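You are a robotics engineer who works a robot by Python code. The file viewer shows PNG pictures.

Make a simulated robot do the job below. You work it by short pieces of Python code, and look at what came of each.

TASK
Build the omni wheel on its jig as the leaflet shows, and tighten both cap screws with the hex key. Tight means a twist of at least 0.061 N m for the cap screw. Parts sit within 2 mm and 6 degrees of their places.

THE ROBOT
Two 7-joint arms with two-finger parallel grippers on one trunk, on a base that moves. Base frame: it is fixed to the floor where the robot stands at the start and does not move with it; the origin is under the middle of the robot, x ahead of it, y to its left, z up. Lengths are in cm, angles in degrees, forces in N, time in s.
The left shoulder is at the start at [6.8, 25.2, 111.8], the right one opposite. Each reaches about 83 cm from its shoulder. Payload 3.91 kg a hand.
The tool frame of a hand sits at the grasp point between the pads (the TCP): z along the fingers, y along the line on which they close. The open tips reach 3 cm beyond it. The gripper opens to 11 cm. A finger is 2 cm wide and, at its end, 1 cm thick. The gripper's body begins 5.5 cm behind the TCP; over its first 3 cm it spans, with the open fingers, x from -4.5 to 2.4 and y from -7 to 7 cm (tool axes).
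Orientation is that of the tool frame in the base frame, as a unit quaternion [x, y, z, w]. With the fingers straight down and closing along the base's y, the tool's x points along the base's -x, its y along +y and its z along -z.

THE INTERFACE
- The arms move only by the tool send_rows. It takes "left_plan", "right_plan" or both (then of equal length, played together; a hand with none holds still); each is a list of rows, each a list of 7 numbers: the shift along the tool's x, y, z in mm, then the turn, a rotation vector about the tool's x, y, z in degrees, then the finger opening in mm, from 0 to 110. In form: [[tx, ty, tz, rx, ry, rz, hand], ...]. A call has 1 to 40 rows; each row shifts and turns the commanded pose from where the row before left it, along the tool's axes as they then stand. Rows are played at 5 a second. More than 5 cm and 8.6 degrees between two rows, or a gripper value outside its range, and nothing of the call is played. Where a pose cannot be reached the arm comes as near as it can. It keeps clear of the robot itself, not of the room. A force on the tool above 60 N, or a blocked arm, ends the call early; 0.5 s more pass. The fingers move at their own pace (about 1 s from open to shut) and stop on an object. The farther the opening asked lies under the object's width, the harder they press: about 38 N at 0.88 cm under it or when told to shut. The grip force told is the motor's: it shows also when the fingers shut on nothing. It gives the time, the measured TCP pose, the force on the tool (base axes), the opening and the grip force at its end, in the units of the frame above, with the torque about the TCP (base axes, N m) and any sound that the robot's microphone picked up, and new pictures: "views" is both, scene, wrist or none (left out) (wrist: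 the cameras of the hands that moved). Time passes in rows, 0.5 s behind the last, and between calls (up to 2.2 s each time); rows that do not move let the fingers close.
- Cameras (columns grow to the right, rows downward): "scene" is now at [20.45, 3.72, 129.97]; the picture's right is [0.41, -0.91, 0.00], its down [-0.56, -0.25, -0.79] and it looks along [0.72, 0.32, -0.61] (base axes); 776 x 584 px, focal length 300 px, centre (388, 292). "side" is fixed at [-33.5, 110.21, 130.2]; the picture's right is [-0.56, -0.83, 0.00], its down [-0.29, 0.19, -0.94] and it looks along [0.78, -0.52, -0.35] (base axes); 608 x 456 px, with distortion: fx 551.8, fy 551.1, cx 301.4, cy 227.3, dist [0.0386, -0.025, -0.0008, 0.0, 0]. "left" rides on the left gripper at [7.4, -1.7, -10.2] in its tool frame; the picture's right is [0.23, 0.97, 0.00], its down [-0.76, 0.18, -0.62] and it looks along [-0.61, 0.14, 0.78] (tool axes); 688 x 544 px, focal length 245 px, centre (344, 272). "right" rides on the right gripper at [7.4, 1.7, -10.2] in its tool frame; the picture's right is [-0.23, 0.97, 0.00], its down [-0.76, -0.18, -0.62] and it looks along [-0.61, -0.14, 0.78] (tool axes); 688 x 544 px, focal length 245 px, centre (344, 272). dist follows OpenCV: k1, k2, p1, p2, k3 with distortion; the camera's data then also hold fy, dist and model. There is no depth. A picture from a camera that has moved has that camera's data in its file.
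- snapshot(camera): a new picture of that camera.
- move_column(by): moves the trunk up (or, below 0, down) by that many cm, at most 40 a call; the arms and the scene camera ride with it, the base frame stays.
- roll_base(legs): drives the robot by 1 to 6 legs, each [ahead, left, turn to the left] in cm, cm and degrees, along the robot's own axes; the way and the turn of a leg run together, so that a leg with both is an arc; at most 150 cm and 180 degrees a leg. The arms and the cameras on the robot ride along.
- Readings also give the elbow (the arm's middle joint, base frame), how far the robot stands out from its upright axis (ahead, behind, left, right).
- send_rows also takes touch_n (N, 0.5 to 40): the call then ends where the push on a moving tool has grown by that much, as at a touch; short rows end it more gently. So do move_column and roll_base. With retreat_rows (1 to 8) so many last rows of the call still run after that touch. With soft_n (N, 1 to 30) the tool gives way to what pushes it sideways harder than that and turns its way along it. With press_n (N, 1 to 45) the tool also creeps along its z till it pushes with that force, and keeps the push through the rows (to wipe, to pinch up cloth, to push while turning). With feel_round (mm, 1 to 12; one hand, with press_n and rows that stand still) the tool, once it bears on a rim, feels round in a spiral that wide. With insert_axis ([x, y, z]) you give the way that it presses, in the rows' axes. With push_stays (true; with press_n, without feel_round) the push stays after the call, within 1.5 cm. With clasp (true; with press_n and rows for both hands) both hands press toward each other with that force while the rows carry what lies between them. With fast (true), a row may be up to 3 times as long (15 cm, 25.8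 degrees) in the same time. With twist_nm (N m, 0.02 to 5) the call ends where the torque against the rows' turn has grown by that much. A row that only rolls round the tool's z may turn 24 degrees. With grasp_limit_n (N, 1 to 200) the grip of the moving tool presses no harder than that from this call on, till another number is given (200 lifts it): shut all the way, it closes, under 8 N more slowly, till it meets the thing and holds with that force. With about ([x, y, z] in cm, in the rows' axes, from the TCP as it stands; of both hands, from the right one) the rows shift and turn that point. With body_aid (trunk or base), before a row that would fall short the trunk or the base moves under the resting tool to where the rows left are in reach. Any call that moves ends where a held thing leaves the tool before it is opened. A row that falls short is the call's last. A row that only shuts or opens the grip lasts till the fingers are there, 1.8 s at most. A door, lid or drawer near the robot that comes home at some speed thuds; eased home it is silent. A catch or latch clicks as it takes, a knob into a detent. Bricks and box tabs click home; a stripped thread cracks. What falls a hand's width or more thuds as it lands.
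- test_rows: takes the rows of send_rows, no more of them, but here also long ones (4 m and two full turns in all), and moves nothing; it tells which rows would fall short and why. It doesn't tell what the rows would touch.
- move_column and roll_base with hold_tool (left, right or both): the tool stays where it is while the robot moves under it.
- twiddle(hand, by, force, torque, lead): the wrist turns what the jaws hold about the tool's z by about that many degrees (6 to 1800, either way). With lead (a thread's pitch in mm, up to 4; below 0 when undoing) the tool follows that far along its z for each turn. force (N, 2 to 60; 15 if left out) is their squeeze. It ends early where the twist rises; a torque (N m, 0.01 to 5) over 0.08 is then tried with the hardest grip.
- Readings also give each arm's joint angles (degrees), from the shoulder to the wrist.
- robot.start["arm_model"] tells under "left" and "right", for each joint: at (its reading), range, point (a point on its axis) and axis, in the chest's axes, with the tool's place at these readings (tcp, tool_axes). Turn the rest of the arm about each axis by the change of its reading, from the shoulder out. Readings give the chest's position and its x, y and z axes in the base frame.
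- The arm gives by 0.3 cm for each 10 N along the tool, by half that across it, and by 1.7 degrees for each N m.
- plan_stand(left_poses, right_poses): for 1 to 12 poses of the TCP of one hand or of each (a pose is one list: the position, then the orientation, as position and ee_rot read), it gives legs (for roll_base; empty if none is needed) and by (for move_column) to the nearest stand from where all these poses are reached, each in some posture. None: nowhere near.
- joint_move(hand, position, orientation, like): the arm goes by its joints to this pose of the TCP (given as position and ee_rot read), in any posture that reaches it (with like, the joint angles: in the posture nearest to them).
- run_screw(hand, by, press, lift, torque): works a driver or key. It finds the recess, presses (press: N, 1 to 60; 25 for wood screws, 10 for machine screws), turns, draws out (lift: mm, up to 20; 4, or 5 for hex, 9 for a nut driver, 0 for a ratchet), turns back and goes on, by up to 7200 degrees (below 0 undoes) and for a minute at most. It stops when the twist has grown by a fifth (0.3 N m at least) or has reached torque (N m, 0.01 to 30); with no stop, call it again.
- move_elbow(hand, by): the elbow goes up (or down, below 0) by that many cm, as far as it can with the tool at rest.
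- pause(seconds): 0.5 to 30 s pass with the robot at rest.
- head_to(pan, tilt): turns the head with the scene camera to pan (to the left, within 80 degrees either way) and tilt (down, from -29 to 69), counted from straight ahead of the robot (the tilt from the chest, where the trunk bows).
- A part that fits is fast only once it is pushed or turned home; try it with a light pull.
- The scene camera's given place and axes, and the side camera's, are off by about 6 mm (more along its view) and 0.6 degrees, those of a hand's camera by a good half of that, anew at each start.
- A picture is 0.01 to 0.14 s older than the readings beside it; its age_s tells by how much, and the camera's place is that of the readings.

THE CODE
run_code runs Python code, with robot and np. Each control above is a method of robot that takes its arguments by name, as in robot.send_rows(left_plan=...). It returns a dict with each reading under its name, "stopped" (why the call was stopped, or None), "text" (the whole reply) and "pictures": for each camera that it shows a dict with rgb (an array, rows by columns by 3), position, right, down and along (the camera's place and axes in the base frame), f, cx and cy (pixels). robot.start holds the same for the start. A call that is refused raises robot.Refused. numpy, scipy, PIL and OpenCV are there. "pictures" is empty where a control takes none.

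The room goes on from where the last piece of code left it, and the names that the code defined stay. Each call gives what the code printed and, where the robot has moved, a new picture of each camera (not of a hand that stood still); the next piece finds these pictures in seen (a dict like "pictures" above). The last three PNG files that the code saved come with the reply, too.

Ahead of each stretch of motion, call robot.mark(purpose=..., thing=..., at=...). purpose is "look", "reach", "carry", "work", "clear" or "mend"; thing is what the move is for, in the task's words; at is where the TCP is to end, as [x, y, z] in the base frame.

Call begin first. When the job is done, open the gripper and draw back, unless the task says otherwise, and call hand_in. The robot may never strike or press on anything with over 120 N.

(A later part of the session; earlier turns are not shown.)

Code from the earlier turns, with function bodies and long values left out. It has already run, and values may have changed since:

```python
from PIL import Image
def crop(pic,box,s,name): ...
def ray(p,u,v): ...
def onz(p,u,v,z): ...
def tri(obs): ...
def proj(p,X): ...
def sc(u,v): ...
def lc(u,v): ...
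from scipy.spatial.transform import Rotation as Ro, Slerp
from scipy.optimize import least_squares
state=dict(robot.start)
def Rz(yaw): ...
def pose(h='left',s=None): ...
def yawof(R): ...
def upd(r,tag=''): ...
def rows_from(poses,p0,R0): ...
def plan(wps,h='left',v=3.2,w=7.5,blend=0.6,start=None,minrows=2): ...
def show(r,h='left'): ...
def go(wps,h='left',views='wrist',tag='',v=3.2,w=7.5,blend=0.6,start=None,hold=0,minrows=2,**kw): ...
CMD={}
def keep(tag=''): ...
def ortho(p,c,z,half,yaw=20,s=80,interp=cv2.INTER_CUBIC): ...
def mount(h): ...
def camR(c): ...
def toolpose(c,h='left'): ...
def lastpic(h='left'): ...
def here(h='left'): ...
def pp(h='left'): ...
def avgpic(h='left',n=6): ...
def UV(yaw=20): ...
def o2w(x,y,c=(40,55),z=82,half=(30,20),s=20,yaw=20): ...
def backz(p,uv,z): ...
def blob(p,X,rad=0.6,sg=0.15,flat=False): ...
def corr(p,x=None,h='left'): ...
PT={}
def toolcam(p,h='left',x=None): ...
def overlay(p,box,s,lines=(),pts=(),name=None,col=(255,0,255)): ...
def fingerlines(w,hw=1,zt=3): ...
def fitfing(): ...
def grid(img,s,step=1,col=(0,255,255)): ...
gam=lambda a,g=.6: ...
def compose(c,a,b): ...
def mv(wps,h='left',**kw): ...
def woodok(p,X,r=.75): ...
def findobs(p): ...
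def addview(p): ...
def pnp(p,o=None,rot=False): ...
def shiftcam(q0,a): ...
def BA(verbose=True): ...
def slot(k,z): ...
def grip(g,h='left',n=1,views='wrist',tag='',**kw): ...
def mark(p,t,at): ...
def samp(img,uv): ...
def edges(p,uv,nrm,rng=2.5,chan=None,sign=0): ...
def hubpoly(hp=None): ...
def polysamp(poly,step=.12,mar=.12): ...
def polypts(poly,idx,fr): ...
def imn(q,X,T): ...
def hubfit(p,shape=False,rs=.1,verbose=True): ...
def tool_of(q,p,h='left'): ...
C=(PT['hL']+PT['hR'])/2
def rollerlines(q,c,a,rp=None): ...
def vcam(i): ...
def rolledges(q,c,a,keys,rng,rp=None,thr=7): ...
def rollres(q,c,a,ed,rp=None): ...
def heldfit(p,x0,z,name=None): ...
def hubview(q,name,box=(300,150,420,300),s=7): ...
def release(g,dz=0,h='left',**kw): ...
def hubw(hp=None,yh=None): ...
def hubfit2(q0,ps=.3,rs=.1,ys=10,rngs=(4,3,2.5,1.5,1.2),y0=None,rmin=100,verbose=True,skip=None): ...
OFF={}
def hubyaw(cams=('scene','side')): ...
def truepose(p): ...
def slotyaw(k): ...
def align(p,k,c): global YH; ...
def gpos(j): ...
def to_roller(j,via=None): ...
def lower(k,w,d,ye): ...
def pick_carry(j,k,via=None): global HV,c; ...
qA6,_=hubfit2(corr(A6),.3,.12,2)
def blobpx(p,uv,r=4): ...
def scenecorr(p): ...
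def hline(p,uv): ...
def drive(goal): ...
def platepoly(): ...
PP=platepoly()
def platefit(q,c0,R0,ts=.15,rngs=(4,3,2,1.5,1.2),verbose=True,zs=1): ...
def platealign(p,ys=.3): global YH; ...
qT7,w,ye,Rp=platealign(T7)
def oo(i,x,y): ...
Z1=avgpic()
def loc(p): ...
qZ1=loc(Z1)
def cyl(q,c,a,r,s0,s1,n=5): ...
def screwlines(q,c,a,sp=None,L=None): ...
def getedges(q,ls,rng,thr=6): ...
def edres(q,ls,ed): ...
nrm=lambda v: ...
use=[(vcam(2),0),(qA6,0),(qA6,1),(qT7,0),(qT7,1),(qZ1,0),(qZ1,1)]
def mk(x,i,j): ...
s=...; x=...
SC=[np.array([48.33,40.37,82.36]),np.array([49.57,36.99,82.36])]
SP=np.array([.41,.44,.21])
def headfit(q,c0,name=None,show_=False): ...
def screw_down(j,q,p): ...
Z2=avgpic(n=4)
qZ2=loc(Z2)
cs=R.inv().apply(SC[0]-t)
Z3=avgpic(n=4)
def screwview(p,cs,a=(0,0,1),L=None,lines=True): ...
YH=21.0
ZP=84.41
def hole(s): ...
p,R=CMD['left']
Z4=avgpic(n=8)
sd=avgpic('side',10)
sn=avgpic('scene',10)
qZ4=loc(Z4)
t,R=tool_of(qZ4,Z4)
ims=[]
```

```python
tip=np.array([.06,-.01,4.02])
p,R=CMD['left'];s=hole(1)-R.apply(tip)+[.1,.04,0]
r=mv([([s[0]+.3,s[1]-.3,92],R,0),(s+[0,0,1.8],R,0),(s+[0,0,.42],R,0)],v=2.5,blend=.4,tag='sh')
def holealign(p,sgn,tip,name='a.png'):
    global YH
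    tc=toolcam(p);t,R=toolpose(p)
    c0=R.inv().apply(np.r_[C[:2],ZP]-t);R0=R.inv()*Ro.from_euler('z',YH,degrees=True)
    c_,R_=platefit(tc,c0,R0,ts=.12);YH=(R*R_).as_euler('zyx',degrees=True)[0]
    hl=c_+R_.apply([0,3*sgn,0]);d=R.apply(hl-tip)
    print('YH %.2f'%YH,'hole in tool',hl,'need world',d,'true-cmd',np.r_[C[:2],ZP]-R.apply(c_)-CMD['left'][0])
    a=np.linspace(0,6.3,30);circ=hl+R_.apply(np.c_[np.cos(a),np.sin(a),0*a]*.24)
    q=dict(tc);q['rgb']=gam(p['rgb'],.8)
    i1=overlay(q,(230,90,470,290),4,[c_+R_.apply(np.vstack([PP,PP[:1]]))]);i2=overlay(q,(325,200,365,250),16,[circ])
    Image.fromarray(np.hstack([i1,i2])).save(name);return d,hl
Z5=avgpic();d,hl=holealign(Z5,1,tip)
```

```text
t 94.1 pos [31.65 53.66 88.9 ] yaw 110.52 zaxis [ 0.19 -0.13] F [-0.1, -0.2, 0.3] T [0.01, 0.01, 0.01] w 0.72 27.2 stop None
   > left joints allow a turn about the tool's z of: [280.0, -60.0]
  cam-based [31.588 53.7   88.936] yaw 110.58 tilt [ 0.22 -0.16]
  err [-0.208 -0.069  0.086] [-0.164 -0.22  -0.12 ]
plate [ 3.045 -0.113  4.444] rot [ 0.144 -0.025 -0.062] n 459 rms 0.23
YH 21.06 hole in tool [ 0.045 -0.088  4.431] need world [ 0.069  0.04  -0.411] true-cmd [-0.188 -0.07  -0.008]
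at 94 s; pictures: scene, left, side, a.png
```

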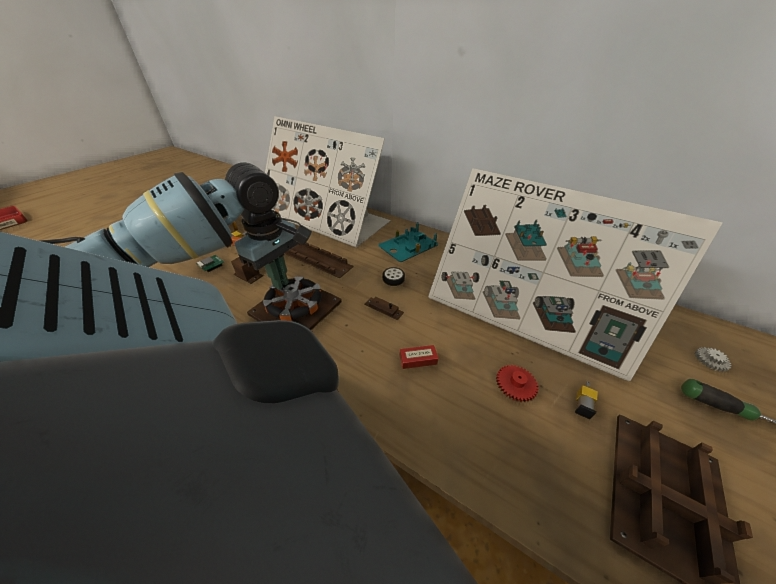

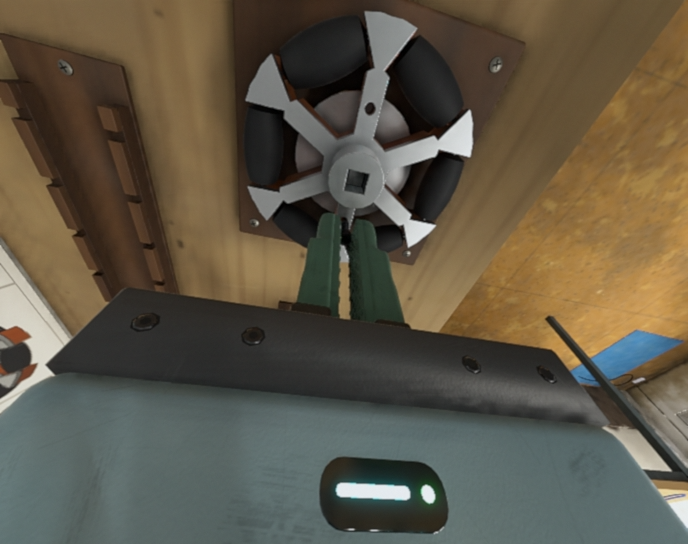

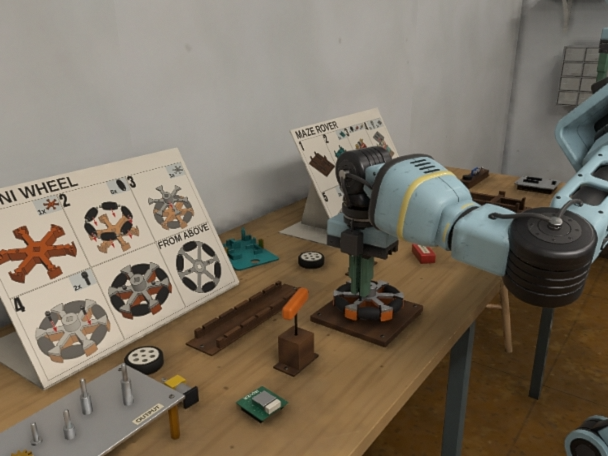

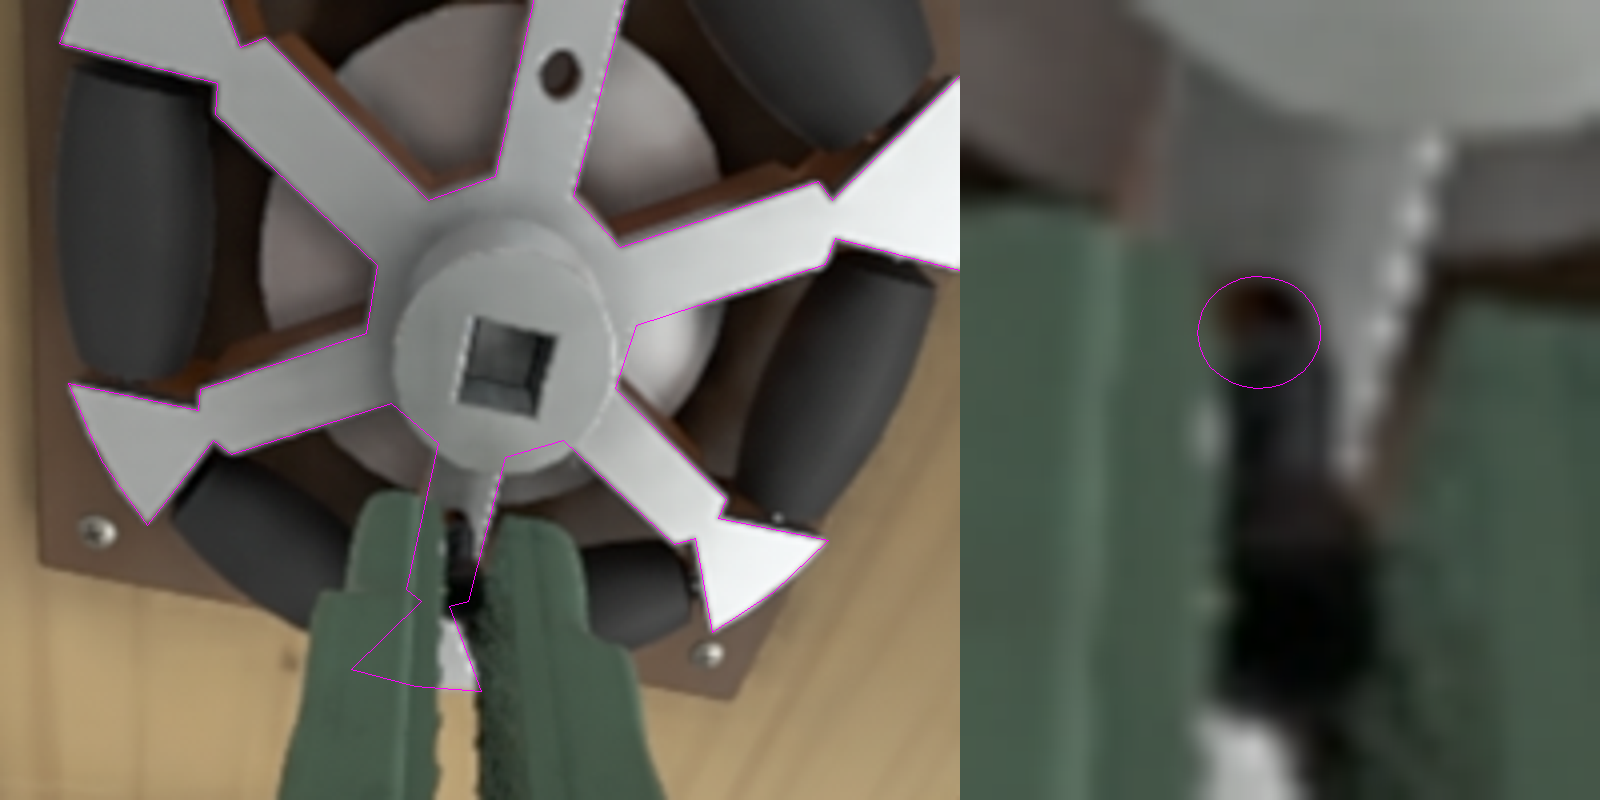

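```python
def feed(sgn,d,tip,depth=.85):
    p,R=CMD['left'];mv([(p+d+[0,0,.1],R,0)],v=.3,tag='si')
    Z=avgpic(n=4);d,hl=holealign(Z,sgn,tip,'b.png')
    if np.hypot(*d[:2])>.06: return None,d
    p,R=CMD['left'];r=mv([(p+d*[1,1,0]+[0,0,-.04],R,0),(p+d+[0,0,-depth],R,0)],v=.17,blend=.1,touch_n=4,tag='si2')
    Z=avgpic(n=4);d,hl=holealign(Z,sgn,tip,'c.png');return r,d
r,d=feed(1,d,tip)
```

```text
t 95.0 pos [31.78 53.84 88.64] yaw 110.52 zaxis [ 0.19 -0.13] F [-0.5, -0.2, -0.4] T [0.02, 0.03, 0.0] w 0.72 27.2 stop None
   > left joints allow a turn about the tool's z of: [280.0, -60.0]
  cam-based [31.876 53.721 88.615] yaw 110.53 tilt [ 0.24 -0.07]
  err [ 0.011 -0.089  0.076] [-0.069 -0.237 -0.166]
plate [3.055 0.054 4.154] rot [ 0.145 -0.066  0.088] n 444 rms 0.23
YH 20.98 hole in tool [0.055 0.077 4.143] need world [-0.083 -0.026 -0.123] true-cmd [-0.102 -0.048  0.017]
at 95 s; pictures: scene, side, b.png
```

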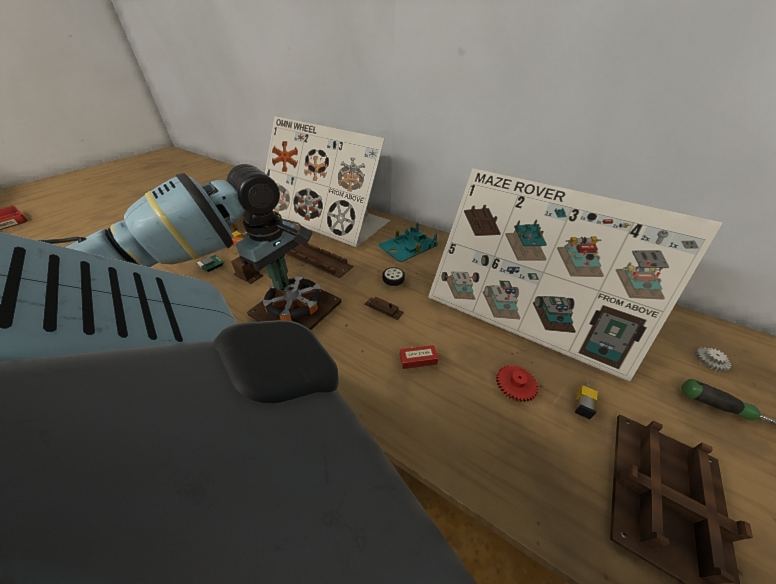

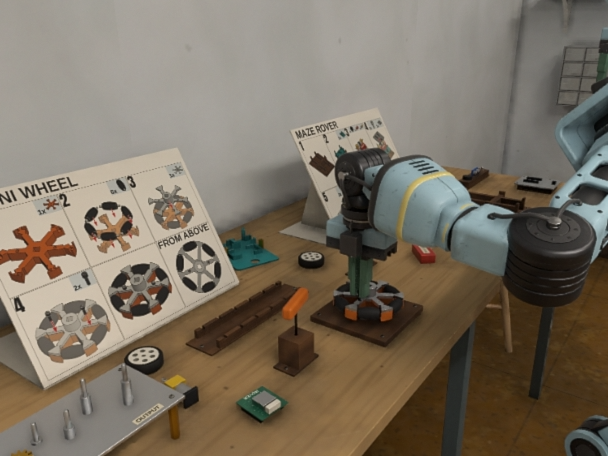

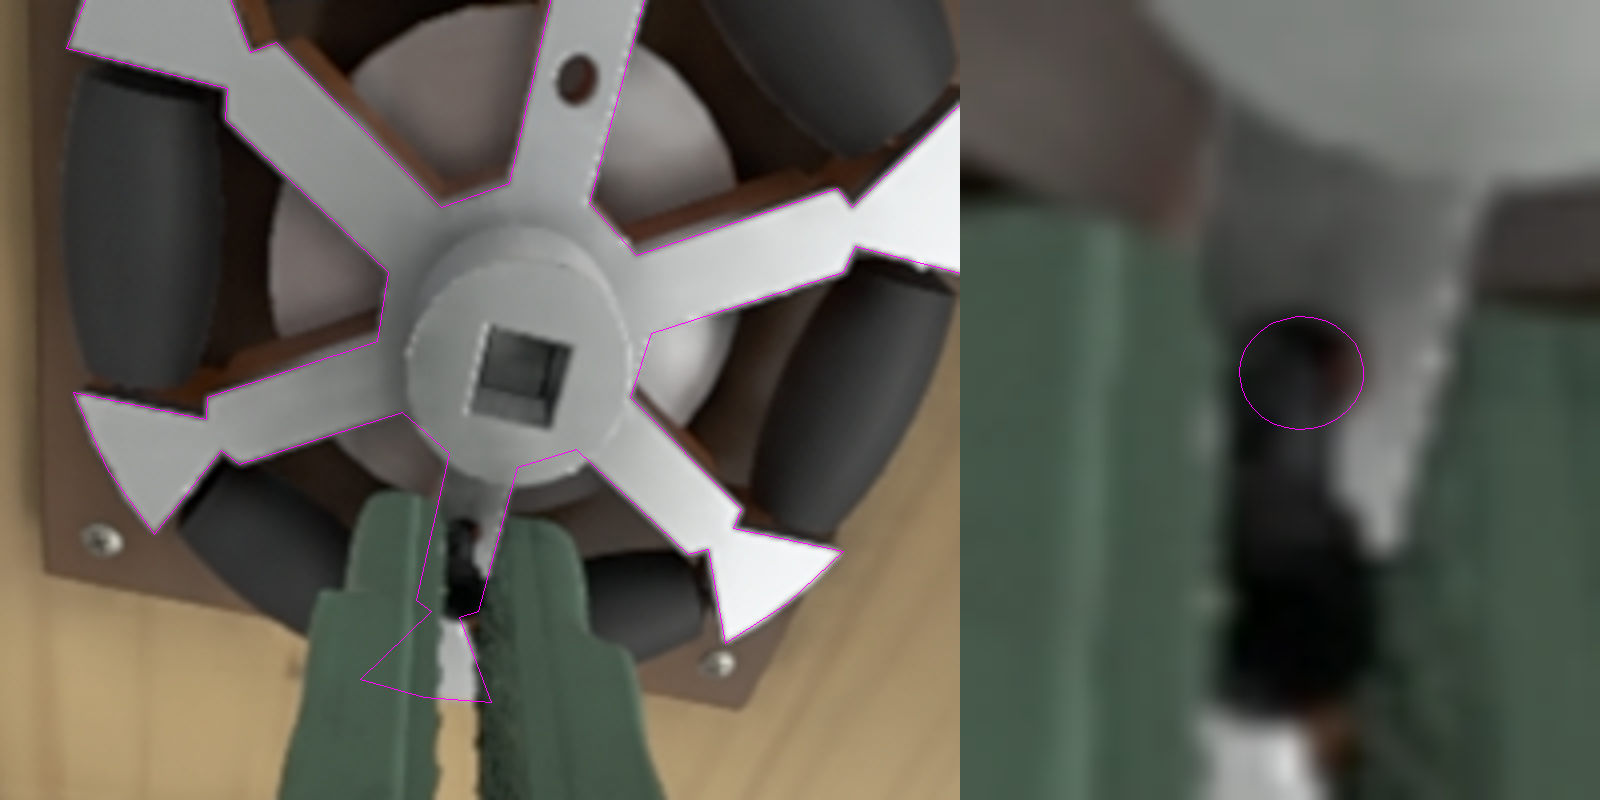

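```python
d2=d*[.5,.5,1]+[0,0,-.03]
r,d=feed(1,d2,tip)
```

```text
t 95.5 pos [31.77 53.84 88.63] yaw 110.52 zaxis [ 0.19 -0.13] F [-0.5, 0.4, 0.0] T [-0.02, 0.01, 0.02] w 0.72 27.6 stop None
   > left joints allow a turn about the tool's z of: [280.0, -60.0]
  cam-based [31.863 53.718 88.595] yaw 110.54 tilt [ 0.22 -0.08]
  err [ 0.039 -0.078  0.109] [-0.082 -0.217 -0.165]
plate [3.059 0.042 4.142] rot [ 0.145 -0.069 -0.002] n 445 rms 0.22
YH 20.98 hole in tool [0.059 0.066 4.13 ] need world [-0.071 -0.026 -0.111] true-cmd [-0.071 -0.035  0.058]
at 96 s; pictures: scene, side, b.png
```

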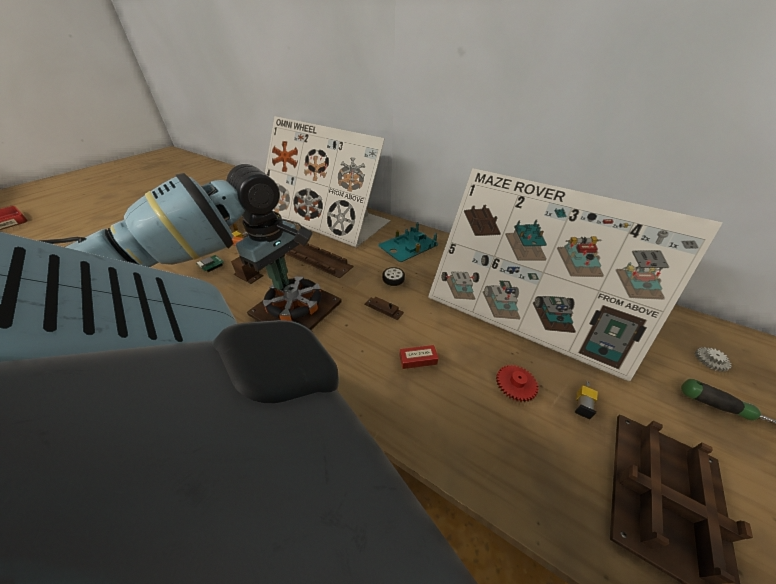

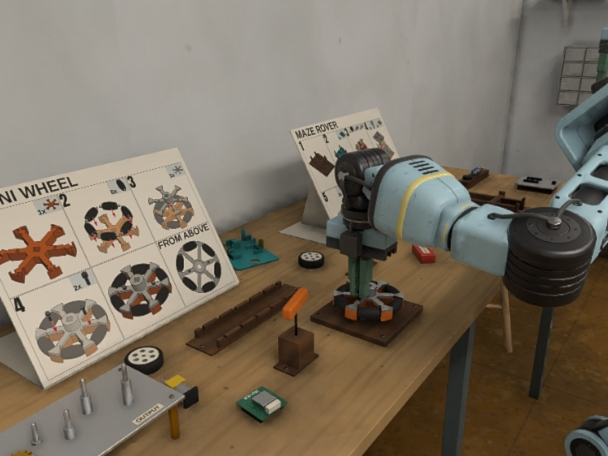

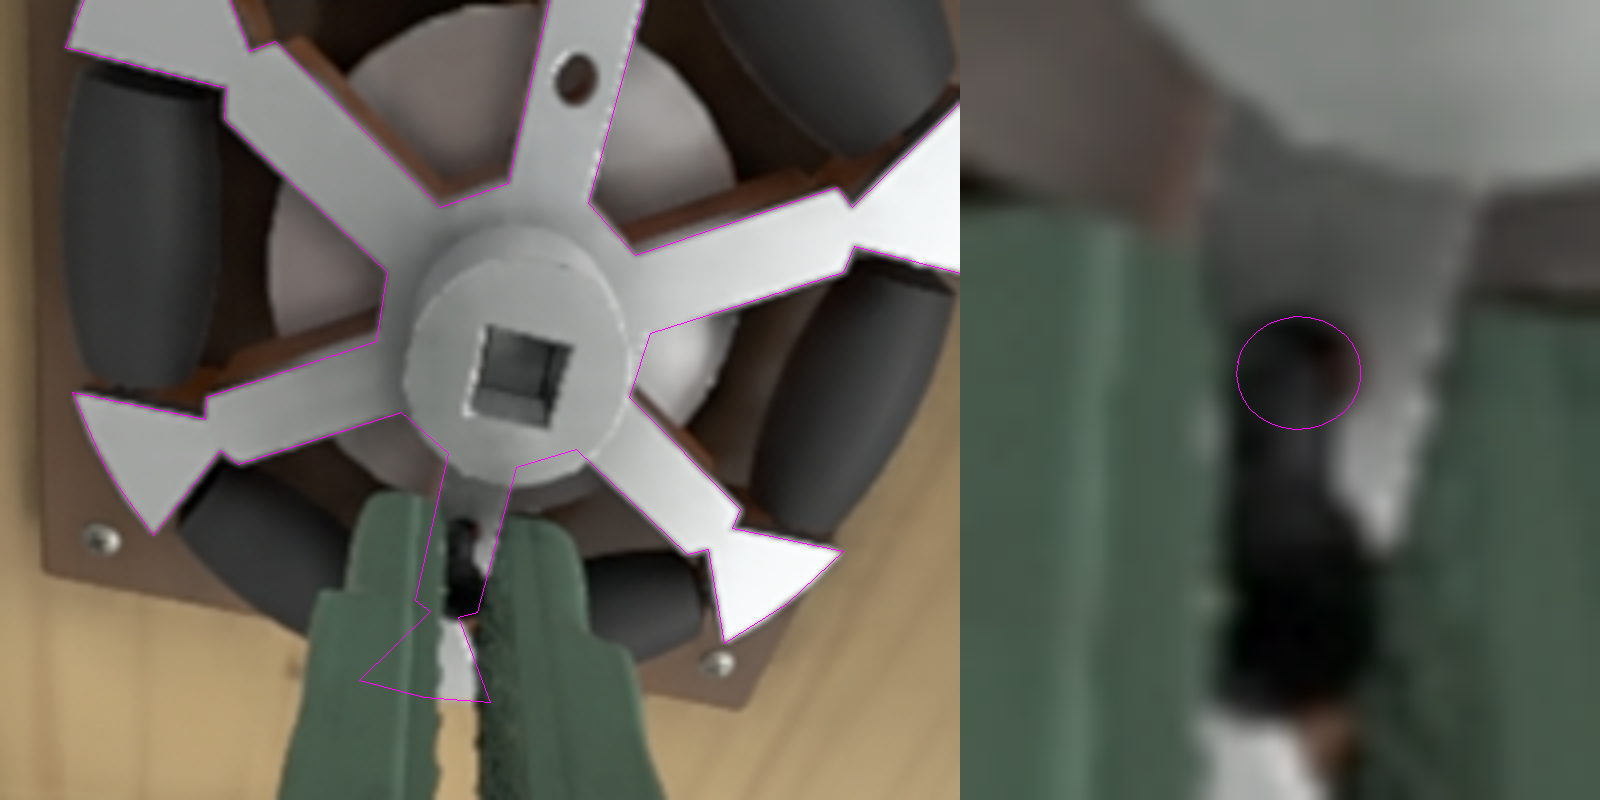

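```python
p,R=CMD['left'];dd=d*[.85,.85,0]
r=mv([(p+dd+[0,0,-.01],R,0),(p+dd+[0,0,d[2]-.8],R,0)],v=.15,blend=.1,touch_n=4,tag='si2')
Z6=avgpic(n=4);d,hl=holealign(Z6,1,tip,'c.png')
```

```text
t 97.7 pos [31.59 53.72 87.5 ] yaw 110.52 zaxis [ 0.19 -0.13] F [0.4, -0.8, -0.8] T [-0.02, -0.04, 0.03] w 0.72 27.5 stop None
   > left joints allow a turn about the tool's z of: [280.0, -70.0]
  cam-based [31.643 53.59  87.531] yaw 110.57 tilt [ 0.19 -0.23]
  err [-0.121 -0.184 -0.044] [-0.227 -0.186 -0.13 ]
plate [ 3.029 -0.088  3.099] rot [-0.086 -0.054 -0.787] n 448 rms 0.22
YH 21.76 hole in tool [ 0.03  -0.026  3.08 ] need world [0.    0.038 0.939] true-cmd [-0.12  -0.081 -0.082]
at 98 s; pictures: scene, left, side, c.png
```

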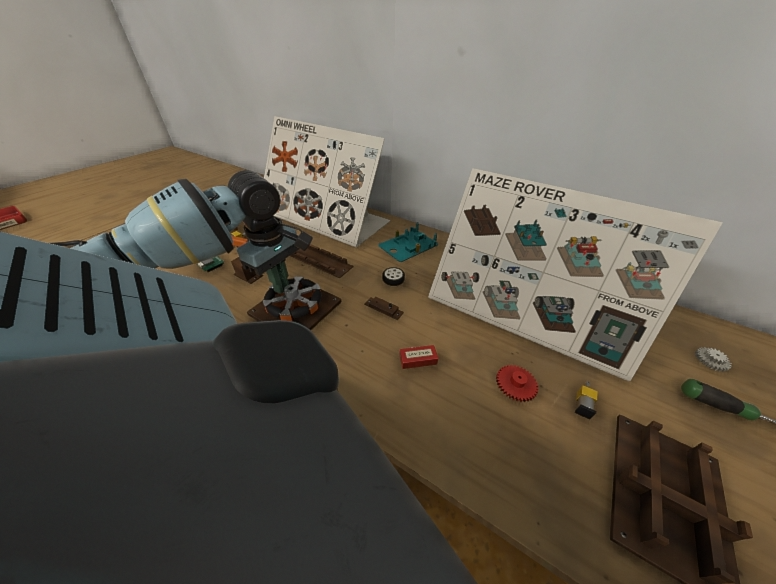

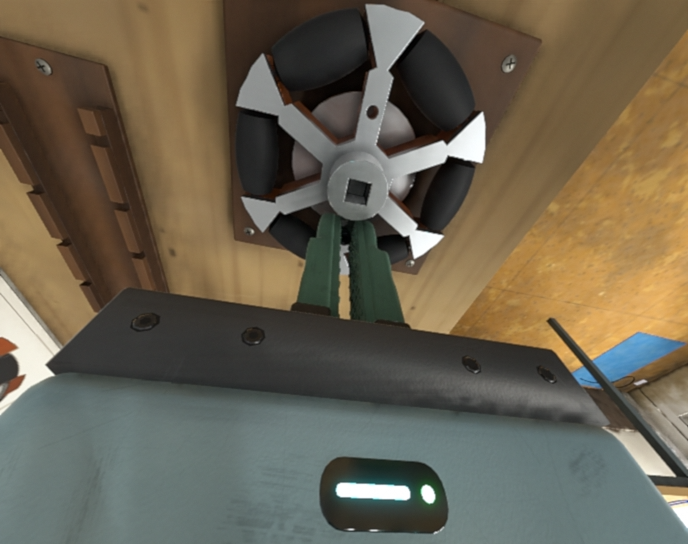

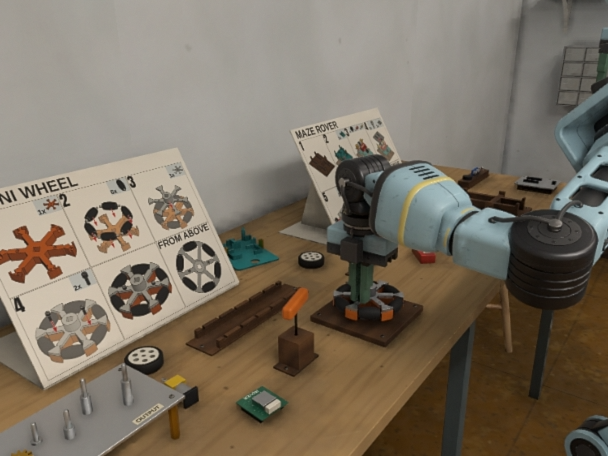

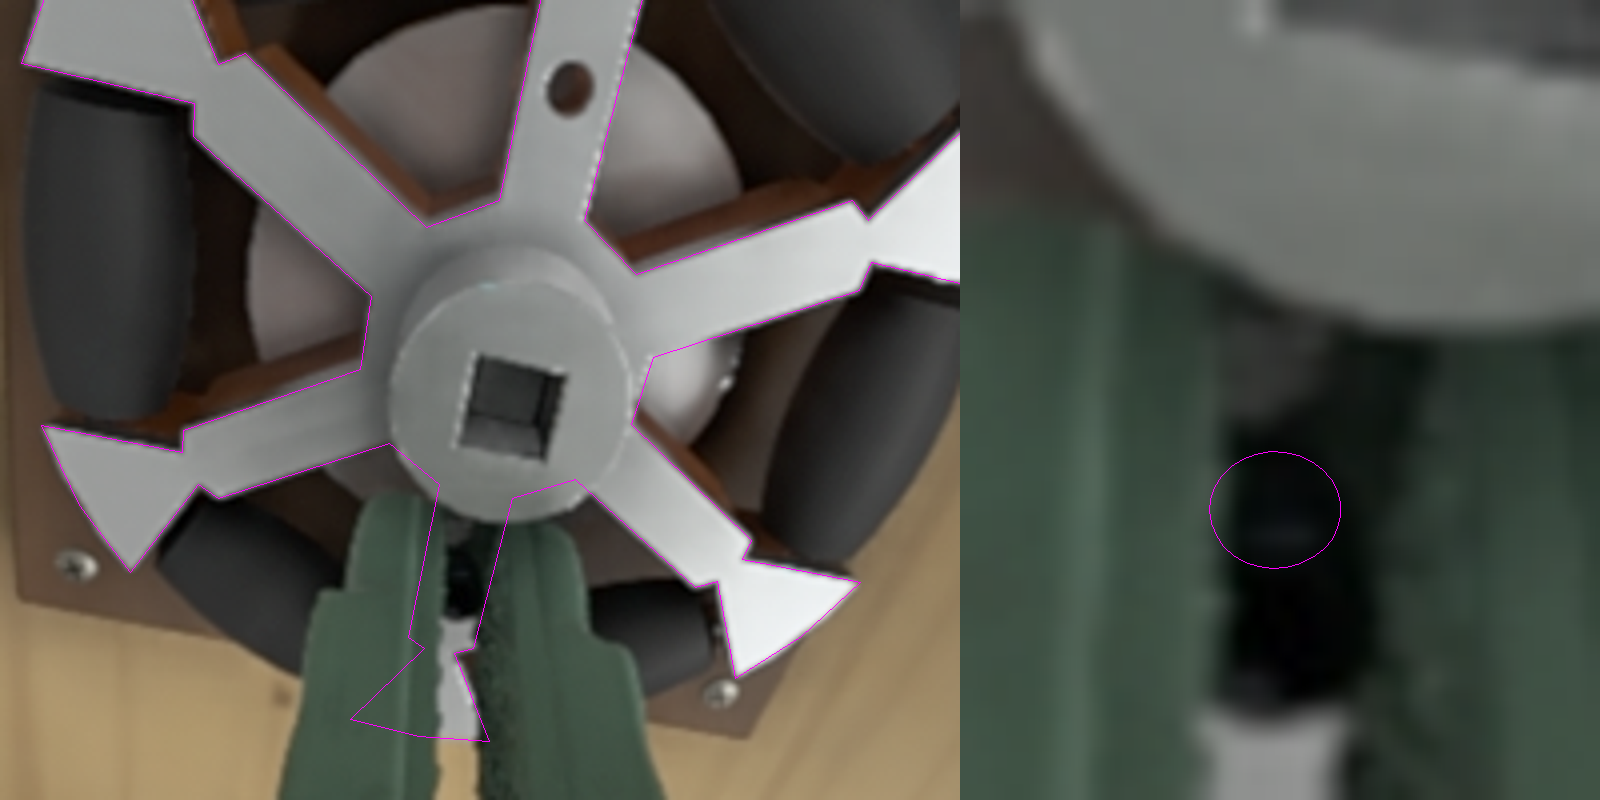

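```python
mark('clear','cap screw 1',hole(1)+[0,0,6.5])
release(17);Z7=avgpic(n=6);d,hl=holealign(Z7,1,tip,'a.png');assert state['left_grip_width']>1.3
p,R=CMD['left'];g=SC[1]-R.apply([0,-.01,0])+[.11,0,0];g[2]=84.62
mark('reach','cap screw 2',g)
r=mv([([p[0],p[1],91],R,17),([g[0]-.5,g[1]+.5,89.5],R,17),(g+[0,0,2.2],R,17),(g,R,17)],v=2.6,blend=.4,tag='s2')
Z8=avgpic(n=4);qZ8=loc(Z8);t,R=tool_of(qZ8,Z8);cs=R.inv().apply(SC[1]-t);cs2=headfit(toolcam(Z8),cs);print('head in tool',cs,cs2)
Image.fromarray(np.hstack([screwview(Z8,cs),screwview(Z8,cs2)])).save('b.png')
```

```text
t 98.4 pos [31.57 53.73 87.53] yaw 110.52 zaxis [ 0.19 -0.13] F [0.2, -0.1, -0.4] T [-0.01, 0.0, -0.01] w 1.72 0.1 stop None
   > left joints allow a turn about the tool's z of: [280.0, -70.0]
plate [ 3.039 -0.096  3.158] rot [ 0.112  0.06  -0.015] n 471 rms 0.23
YH 21.78 hole in tool [ 0.04  -0.033  3.145] need world [0.011 0.03  0.875] true-cmd [-0.134 -0.074 -0.024]
t 101.8 pos [49.62 37.02 84.69] yaw 110.52 zaxis [ 0.19 -0.13] F [0.0, -1.0, 0.2] T [0.03, 0.0, 0.02] w 1.72 0.0 stop None
   > left joints allow a turn about the tool's z of: [310.0, -30.0]
  cam-based [49.522 36.82  84.706] yaw 110.60 tilt [ 0.14 -0.21]
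  err [-0.149 -0.166  0.086] [-0.212 -0.14  -0.098]
loc [ 0.052  0.092  0.02   0.054 -0.024 -0.01 ] 7 rms 0.14
head in tool [-0.075 -0.011  2.37 ] [-0.065 -0.024  2.37 ]
at 102 s; pictures: scene, left, side, a.png, b.png
```

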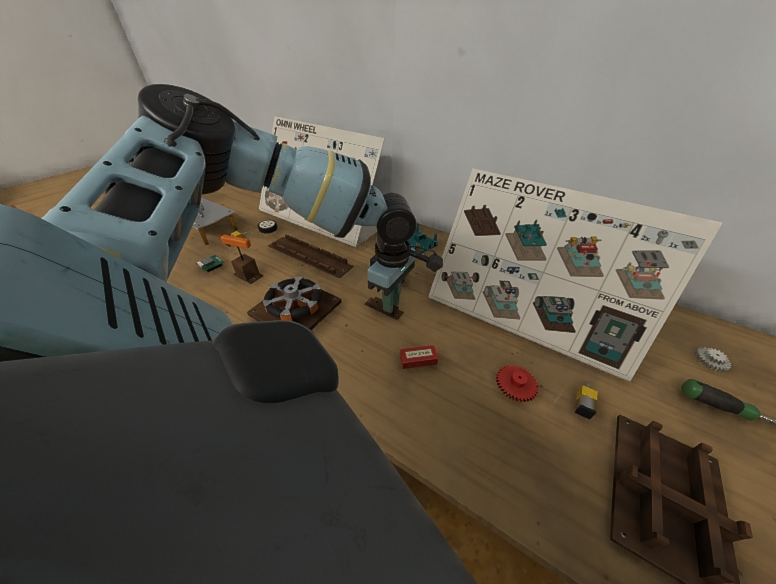

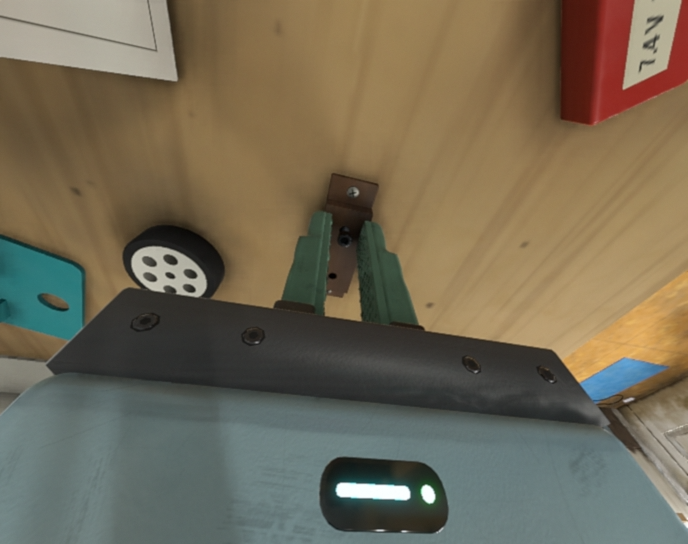

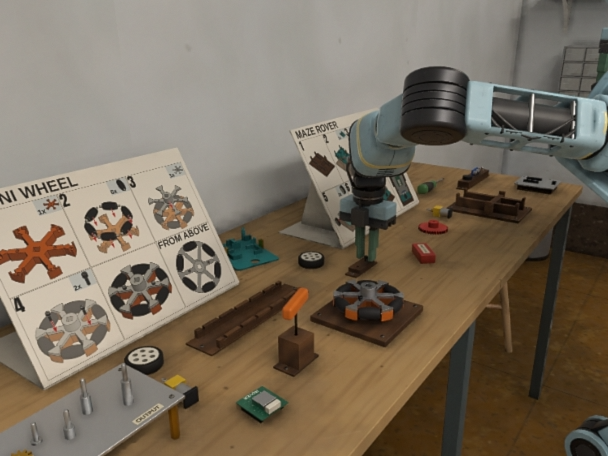

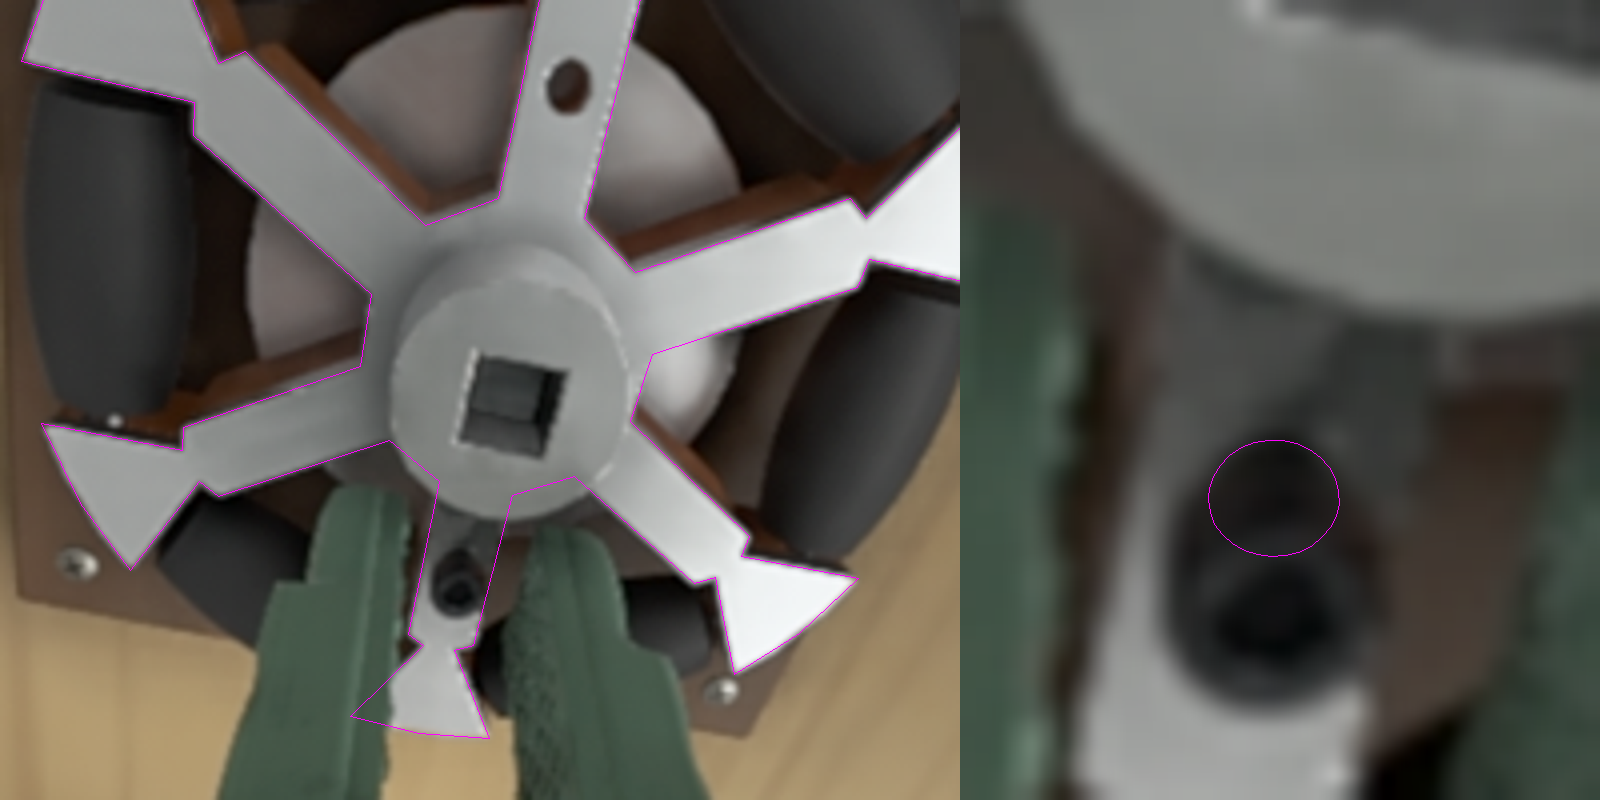

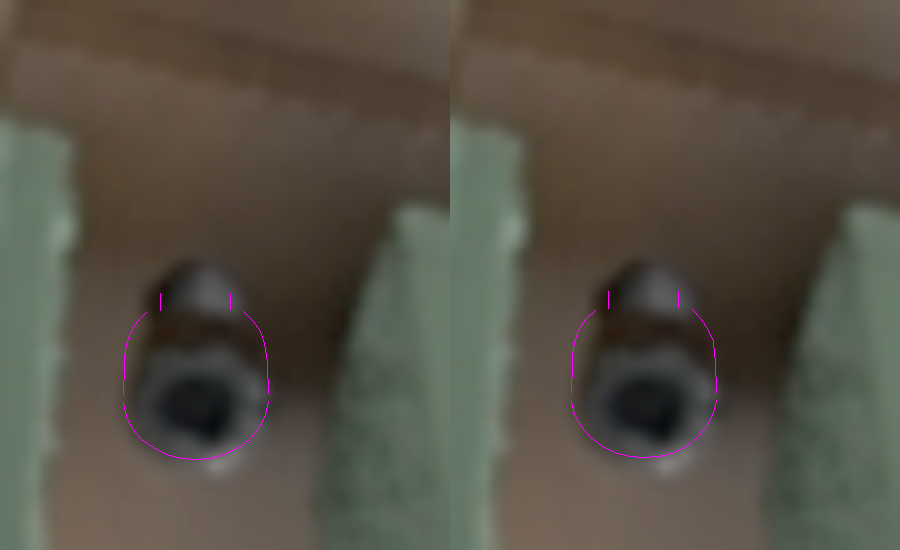

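```python
grip(0,grasp_limit_n=15,tag='sc');assert .6<state['left_grip_width']<.85
cs=np.array([-.06,-.01,2.37]);tip=cs+[.007,0,1.75]
mark('carry','cap screw 2',hole(-1)+[0,0,3.3])
p,R=CMD['left'];s=hole(-1)-R.apply(tip)+[.11,.065,0]
r=mv([(p+[0,0,2.8],R,0),(p*.7+s*.3+[0,0,4.6],R,0),(s+[.3,-.3,2.5],R,0),(s+[0,0,1.1],R,0)],v=2.3,blend=.4,tag='sh')
Z9=avgpic(n=8);d,hl=holealign(Z9,-1,tip)
Image.fromarray(np.hstack([screwview(Z4,np.array([.053,-.01,2.267]),L=1.75),screwview(Z9,cs,L=1.75),screwview(Z9,cs,lines=False)])).save('b.png')
```

```text
t 103.1 pos [49.61 37.02 84.69] yaw 110.52 zaxis [ 0.19 -0.13] F [-0.5, 0.7, 0.0] T [0.02, 0.0, -0.01] w 0.78 14.6 stop None
   > left joints allow a turn about the tool's z of: [310.0, -30.0]
t 106.0 pos [33.85 48.25 89.64] yaw 110.52 zaxis [ 0.03 -0.16] F [0.1, -0.4, -0.3] T [0.01, -0.02, -0.01] w 0.78 14.0 stop None
   > left joints allow a turn about the tool's z of: [290.0, -50.0]
  cam-based [33.896 47.943 89.676] yaw 110.70 tilt [ 0.05 -0.27]
  err [-0.139 -0.159  0.046] [-0.27  -0.055 -0.003]
plate [-3.026  0.053  5.161] rot [-0.011  0.068 -0.118] n 306 rms 0.18
YH 21.90 hole in tool [-0.027 -0.01   5.171] need world [ 0.011 -0.03  -1.051] true-cmd [-0.119 -0.014 -0.045]
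at 106 s; pictures: scene, left, side, a.png, b.png
```

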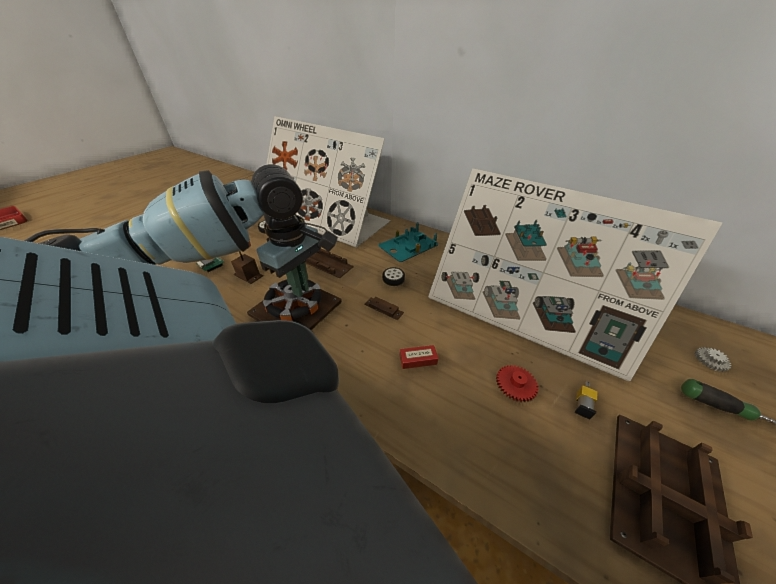

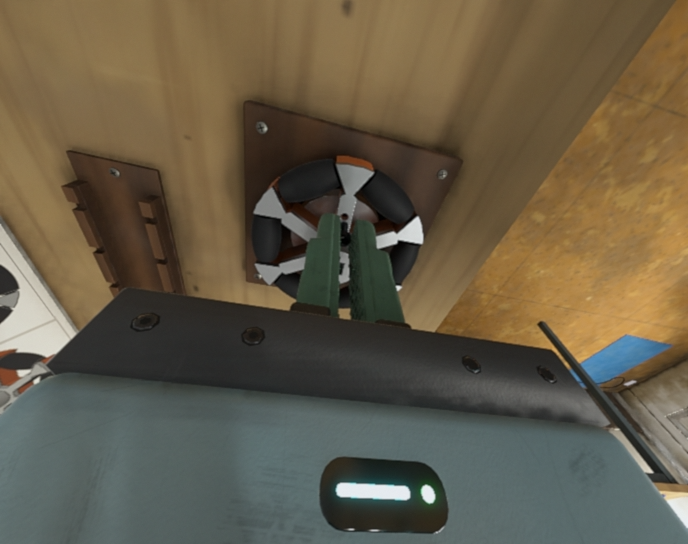

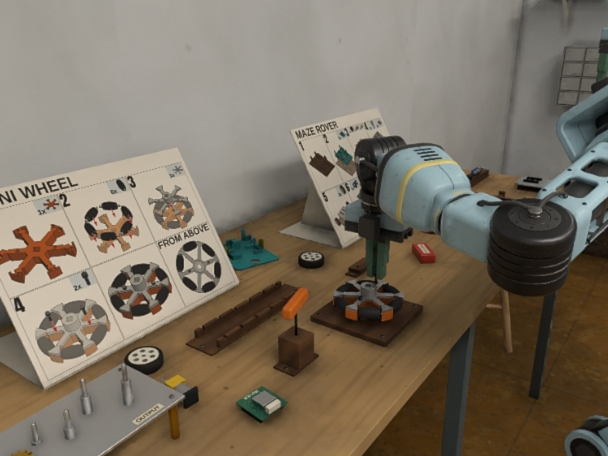

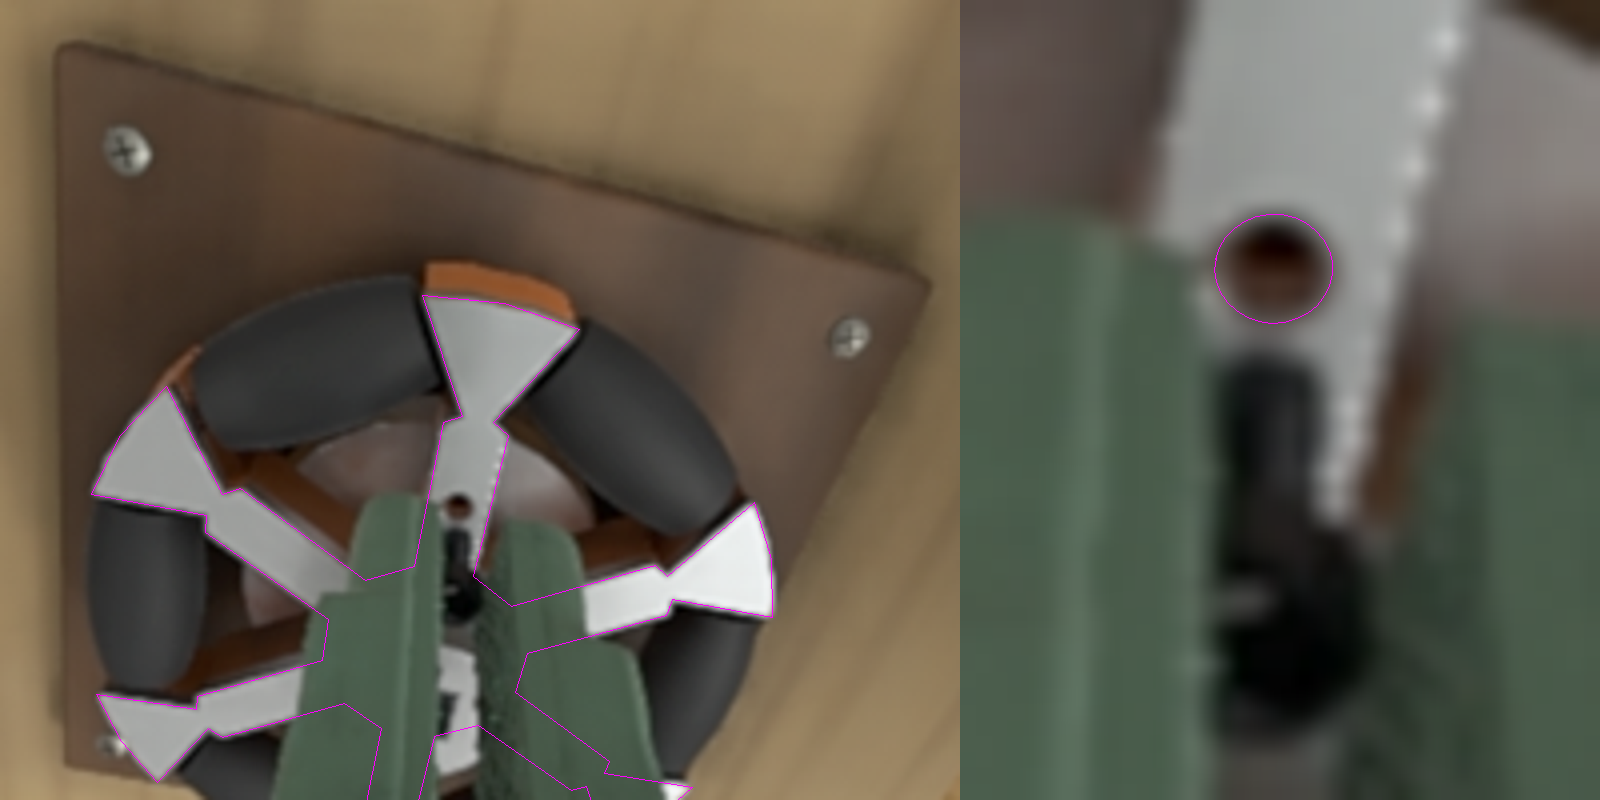

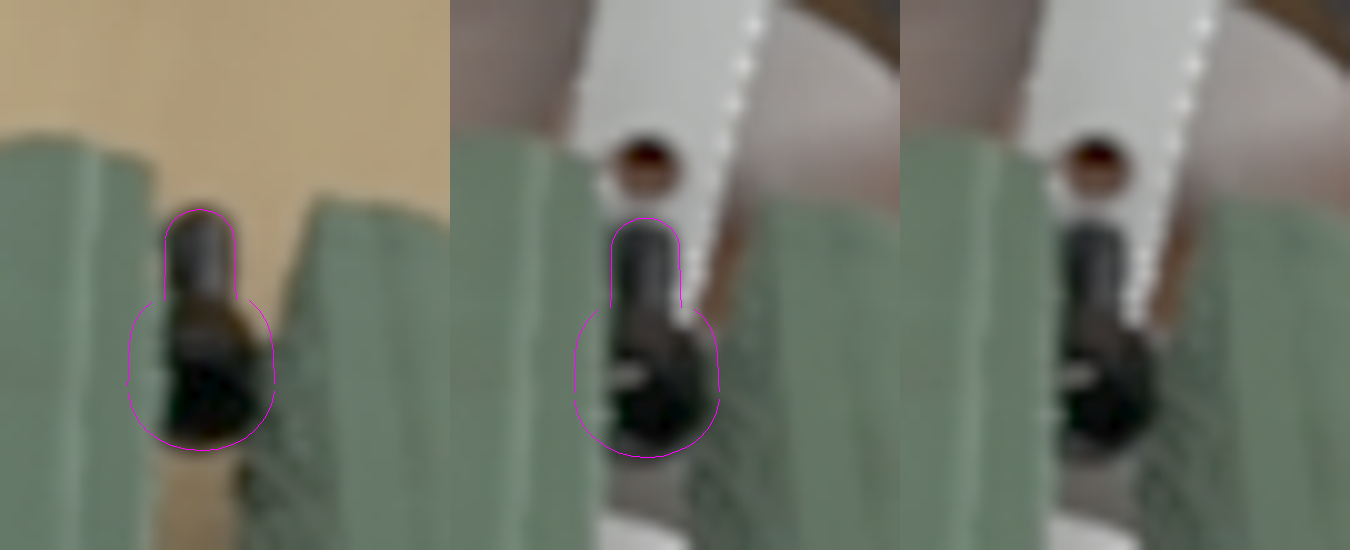

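```python
p,R=CMD['left'];dd=np.array([.015,-.02,0])
r=mv([(p+dd+[0,0,-.3],R,0),(p+dd+[0,0,d[2]-.88],R,0)],v=.22,blend=.1,touch_n=4,tag='si2')
Z10=avgpic(n=4);d,hl=holealign(Z10,-1,tip,'c.png')
```

```text
t 108.3 pos [33.79 47.99 87.89] yaw 110.52 zaxis [ 0.19 -0.13] F [0.9, 1.1, 0.3] T [0.0, 0.03, 0.0] w 0.78 14.1 stop None
   > left joints allow a turn about the tool's z of: [290.0, -50.0]
  cam-based [33.981 47.997 87.715] yaw 110.52 tilt [ 0.03 -0.21]
  err [-0.069 -0.085  0.016] [-0.205 -0.031 -0.178]
plate [-3.082  0.058  3.301] rot [-0.039 -0.029 -0.268] n 267 rms 0.19
YH 22.17 hole in tool [-0.084 -0.028  3.314] need world [0.005 0.038 0.806] true-cmd [-0.114 -0.061  0.023]
at 108 s; pictures: scene, left, side, c.png
```

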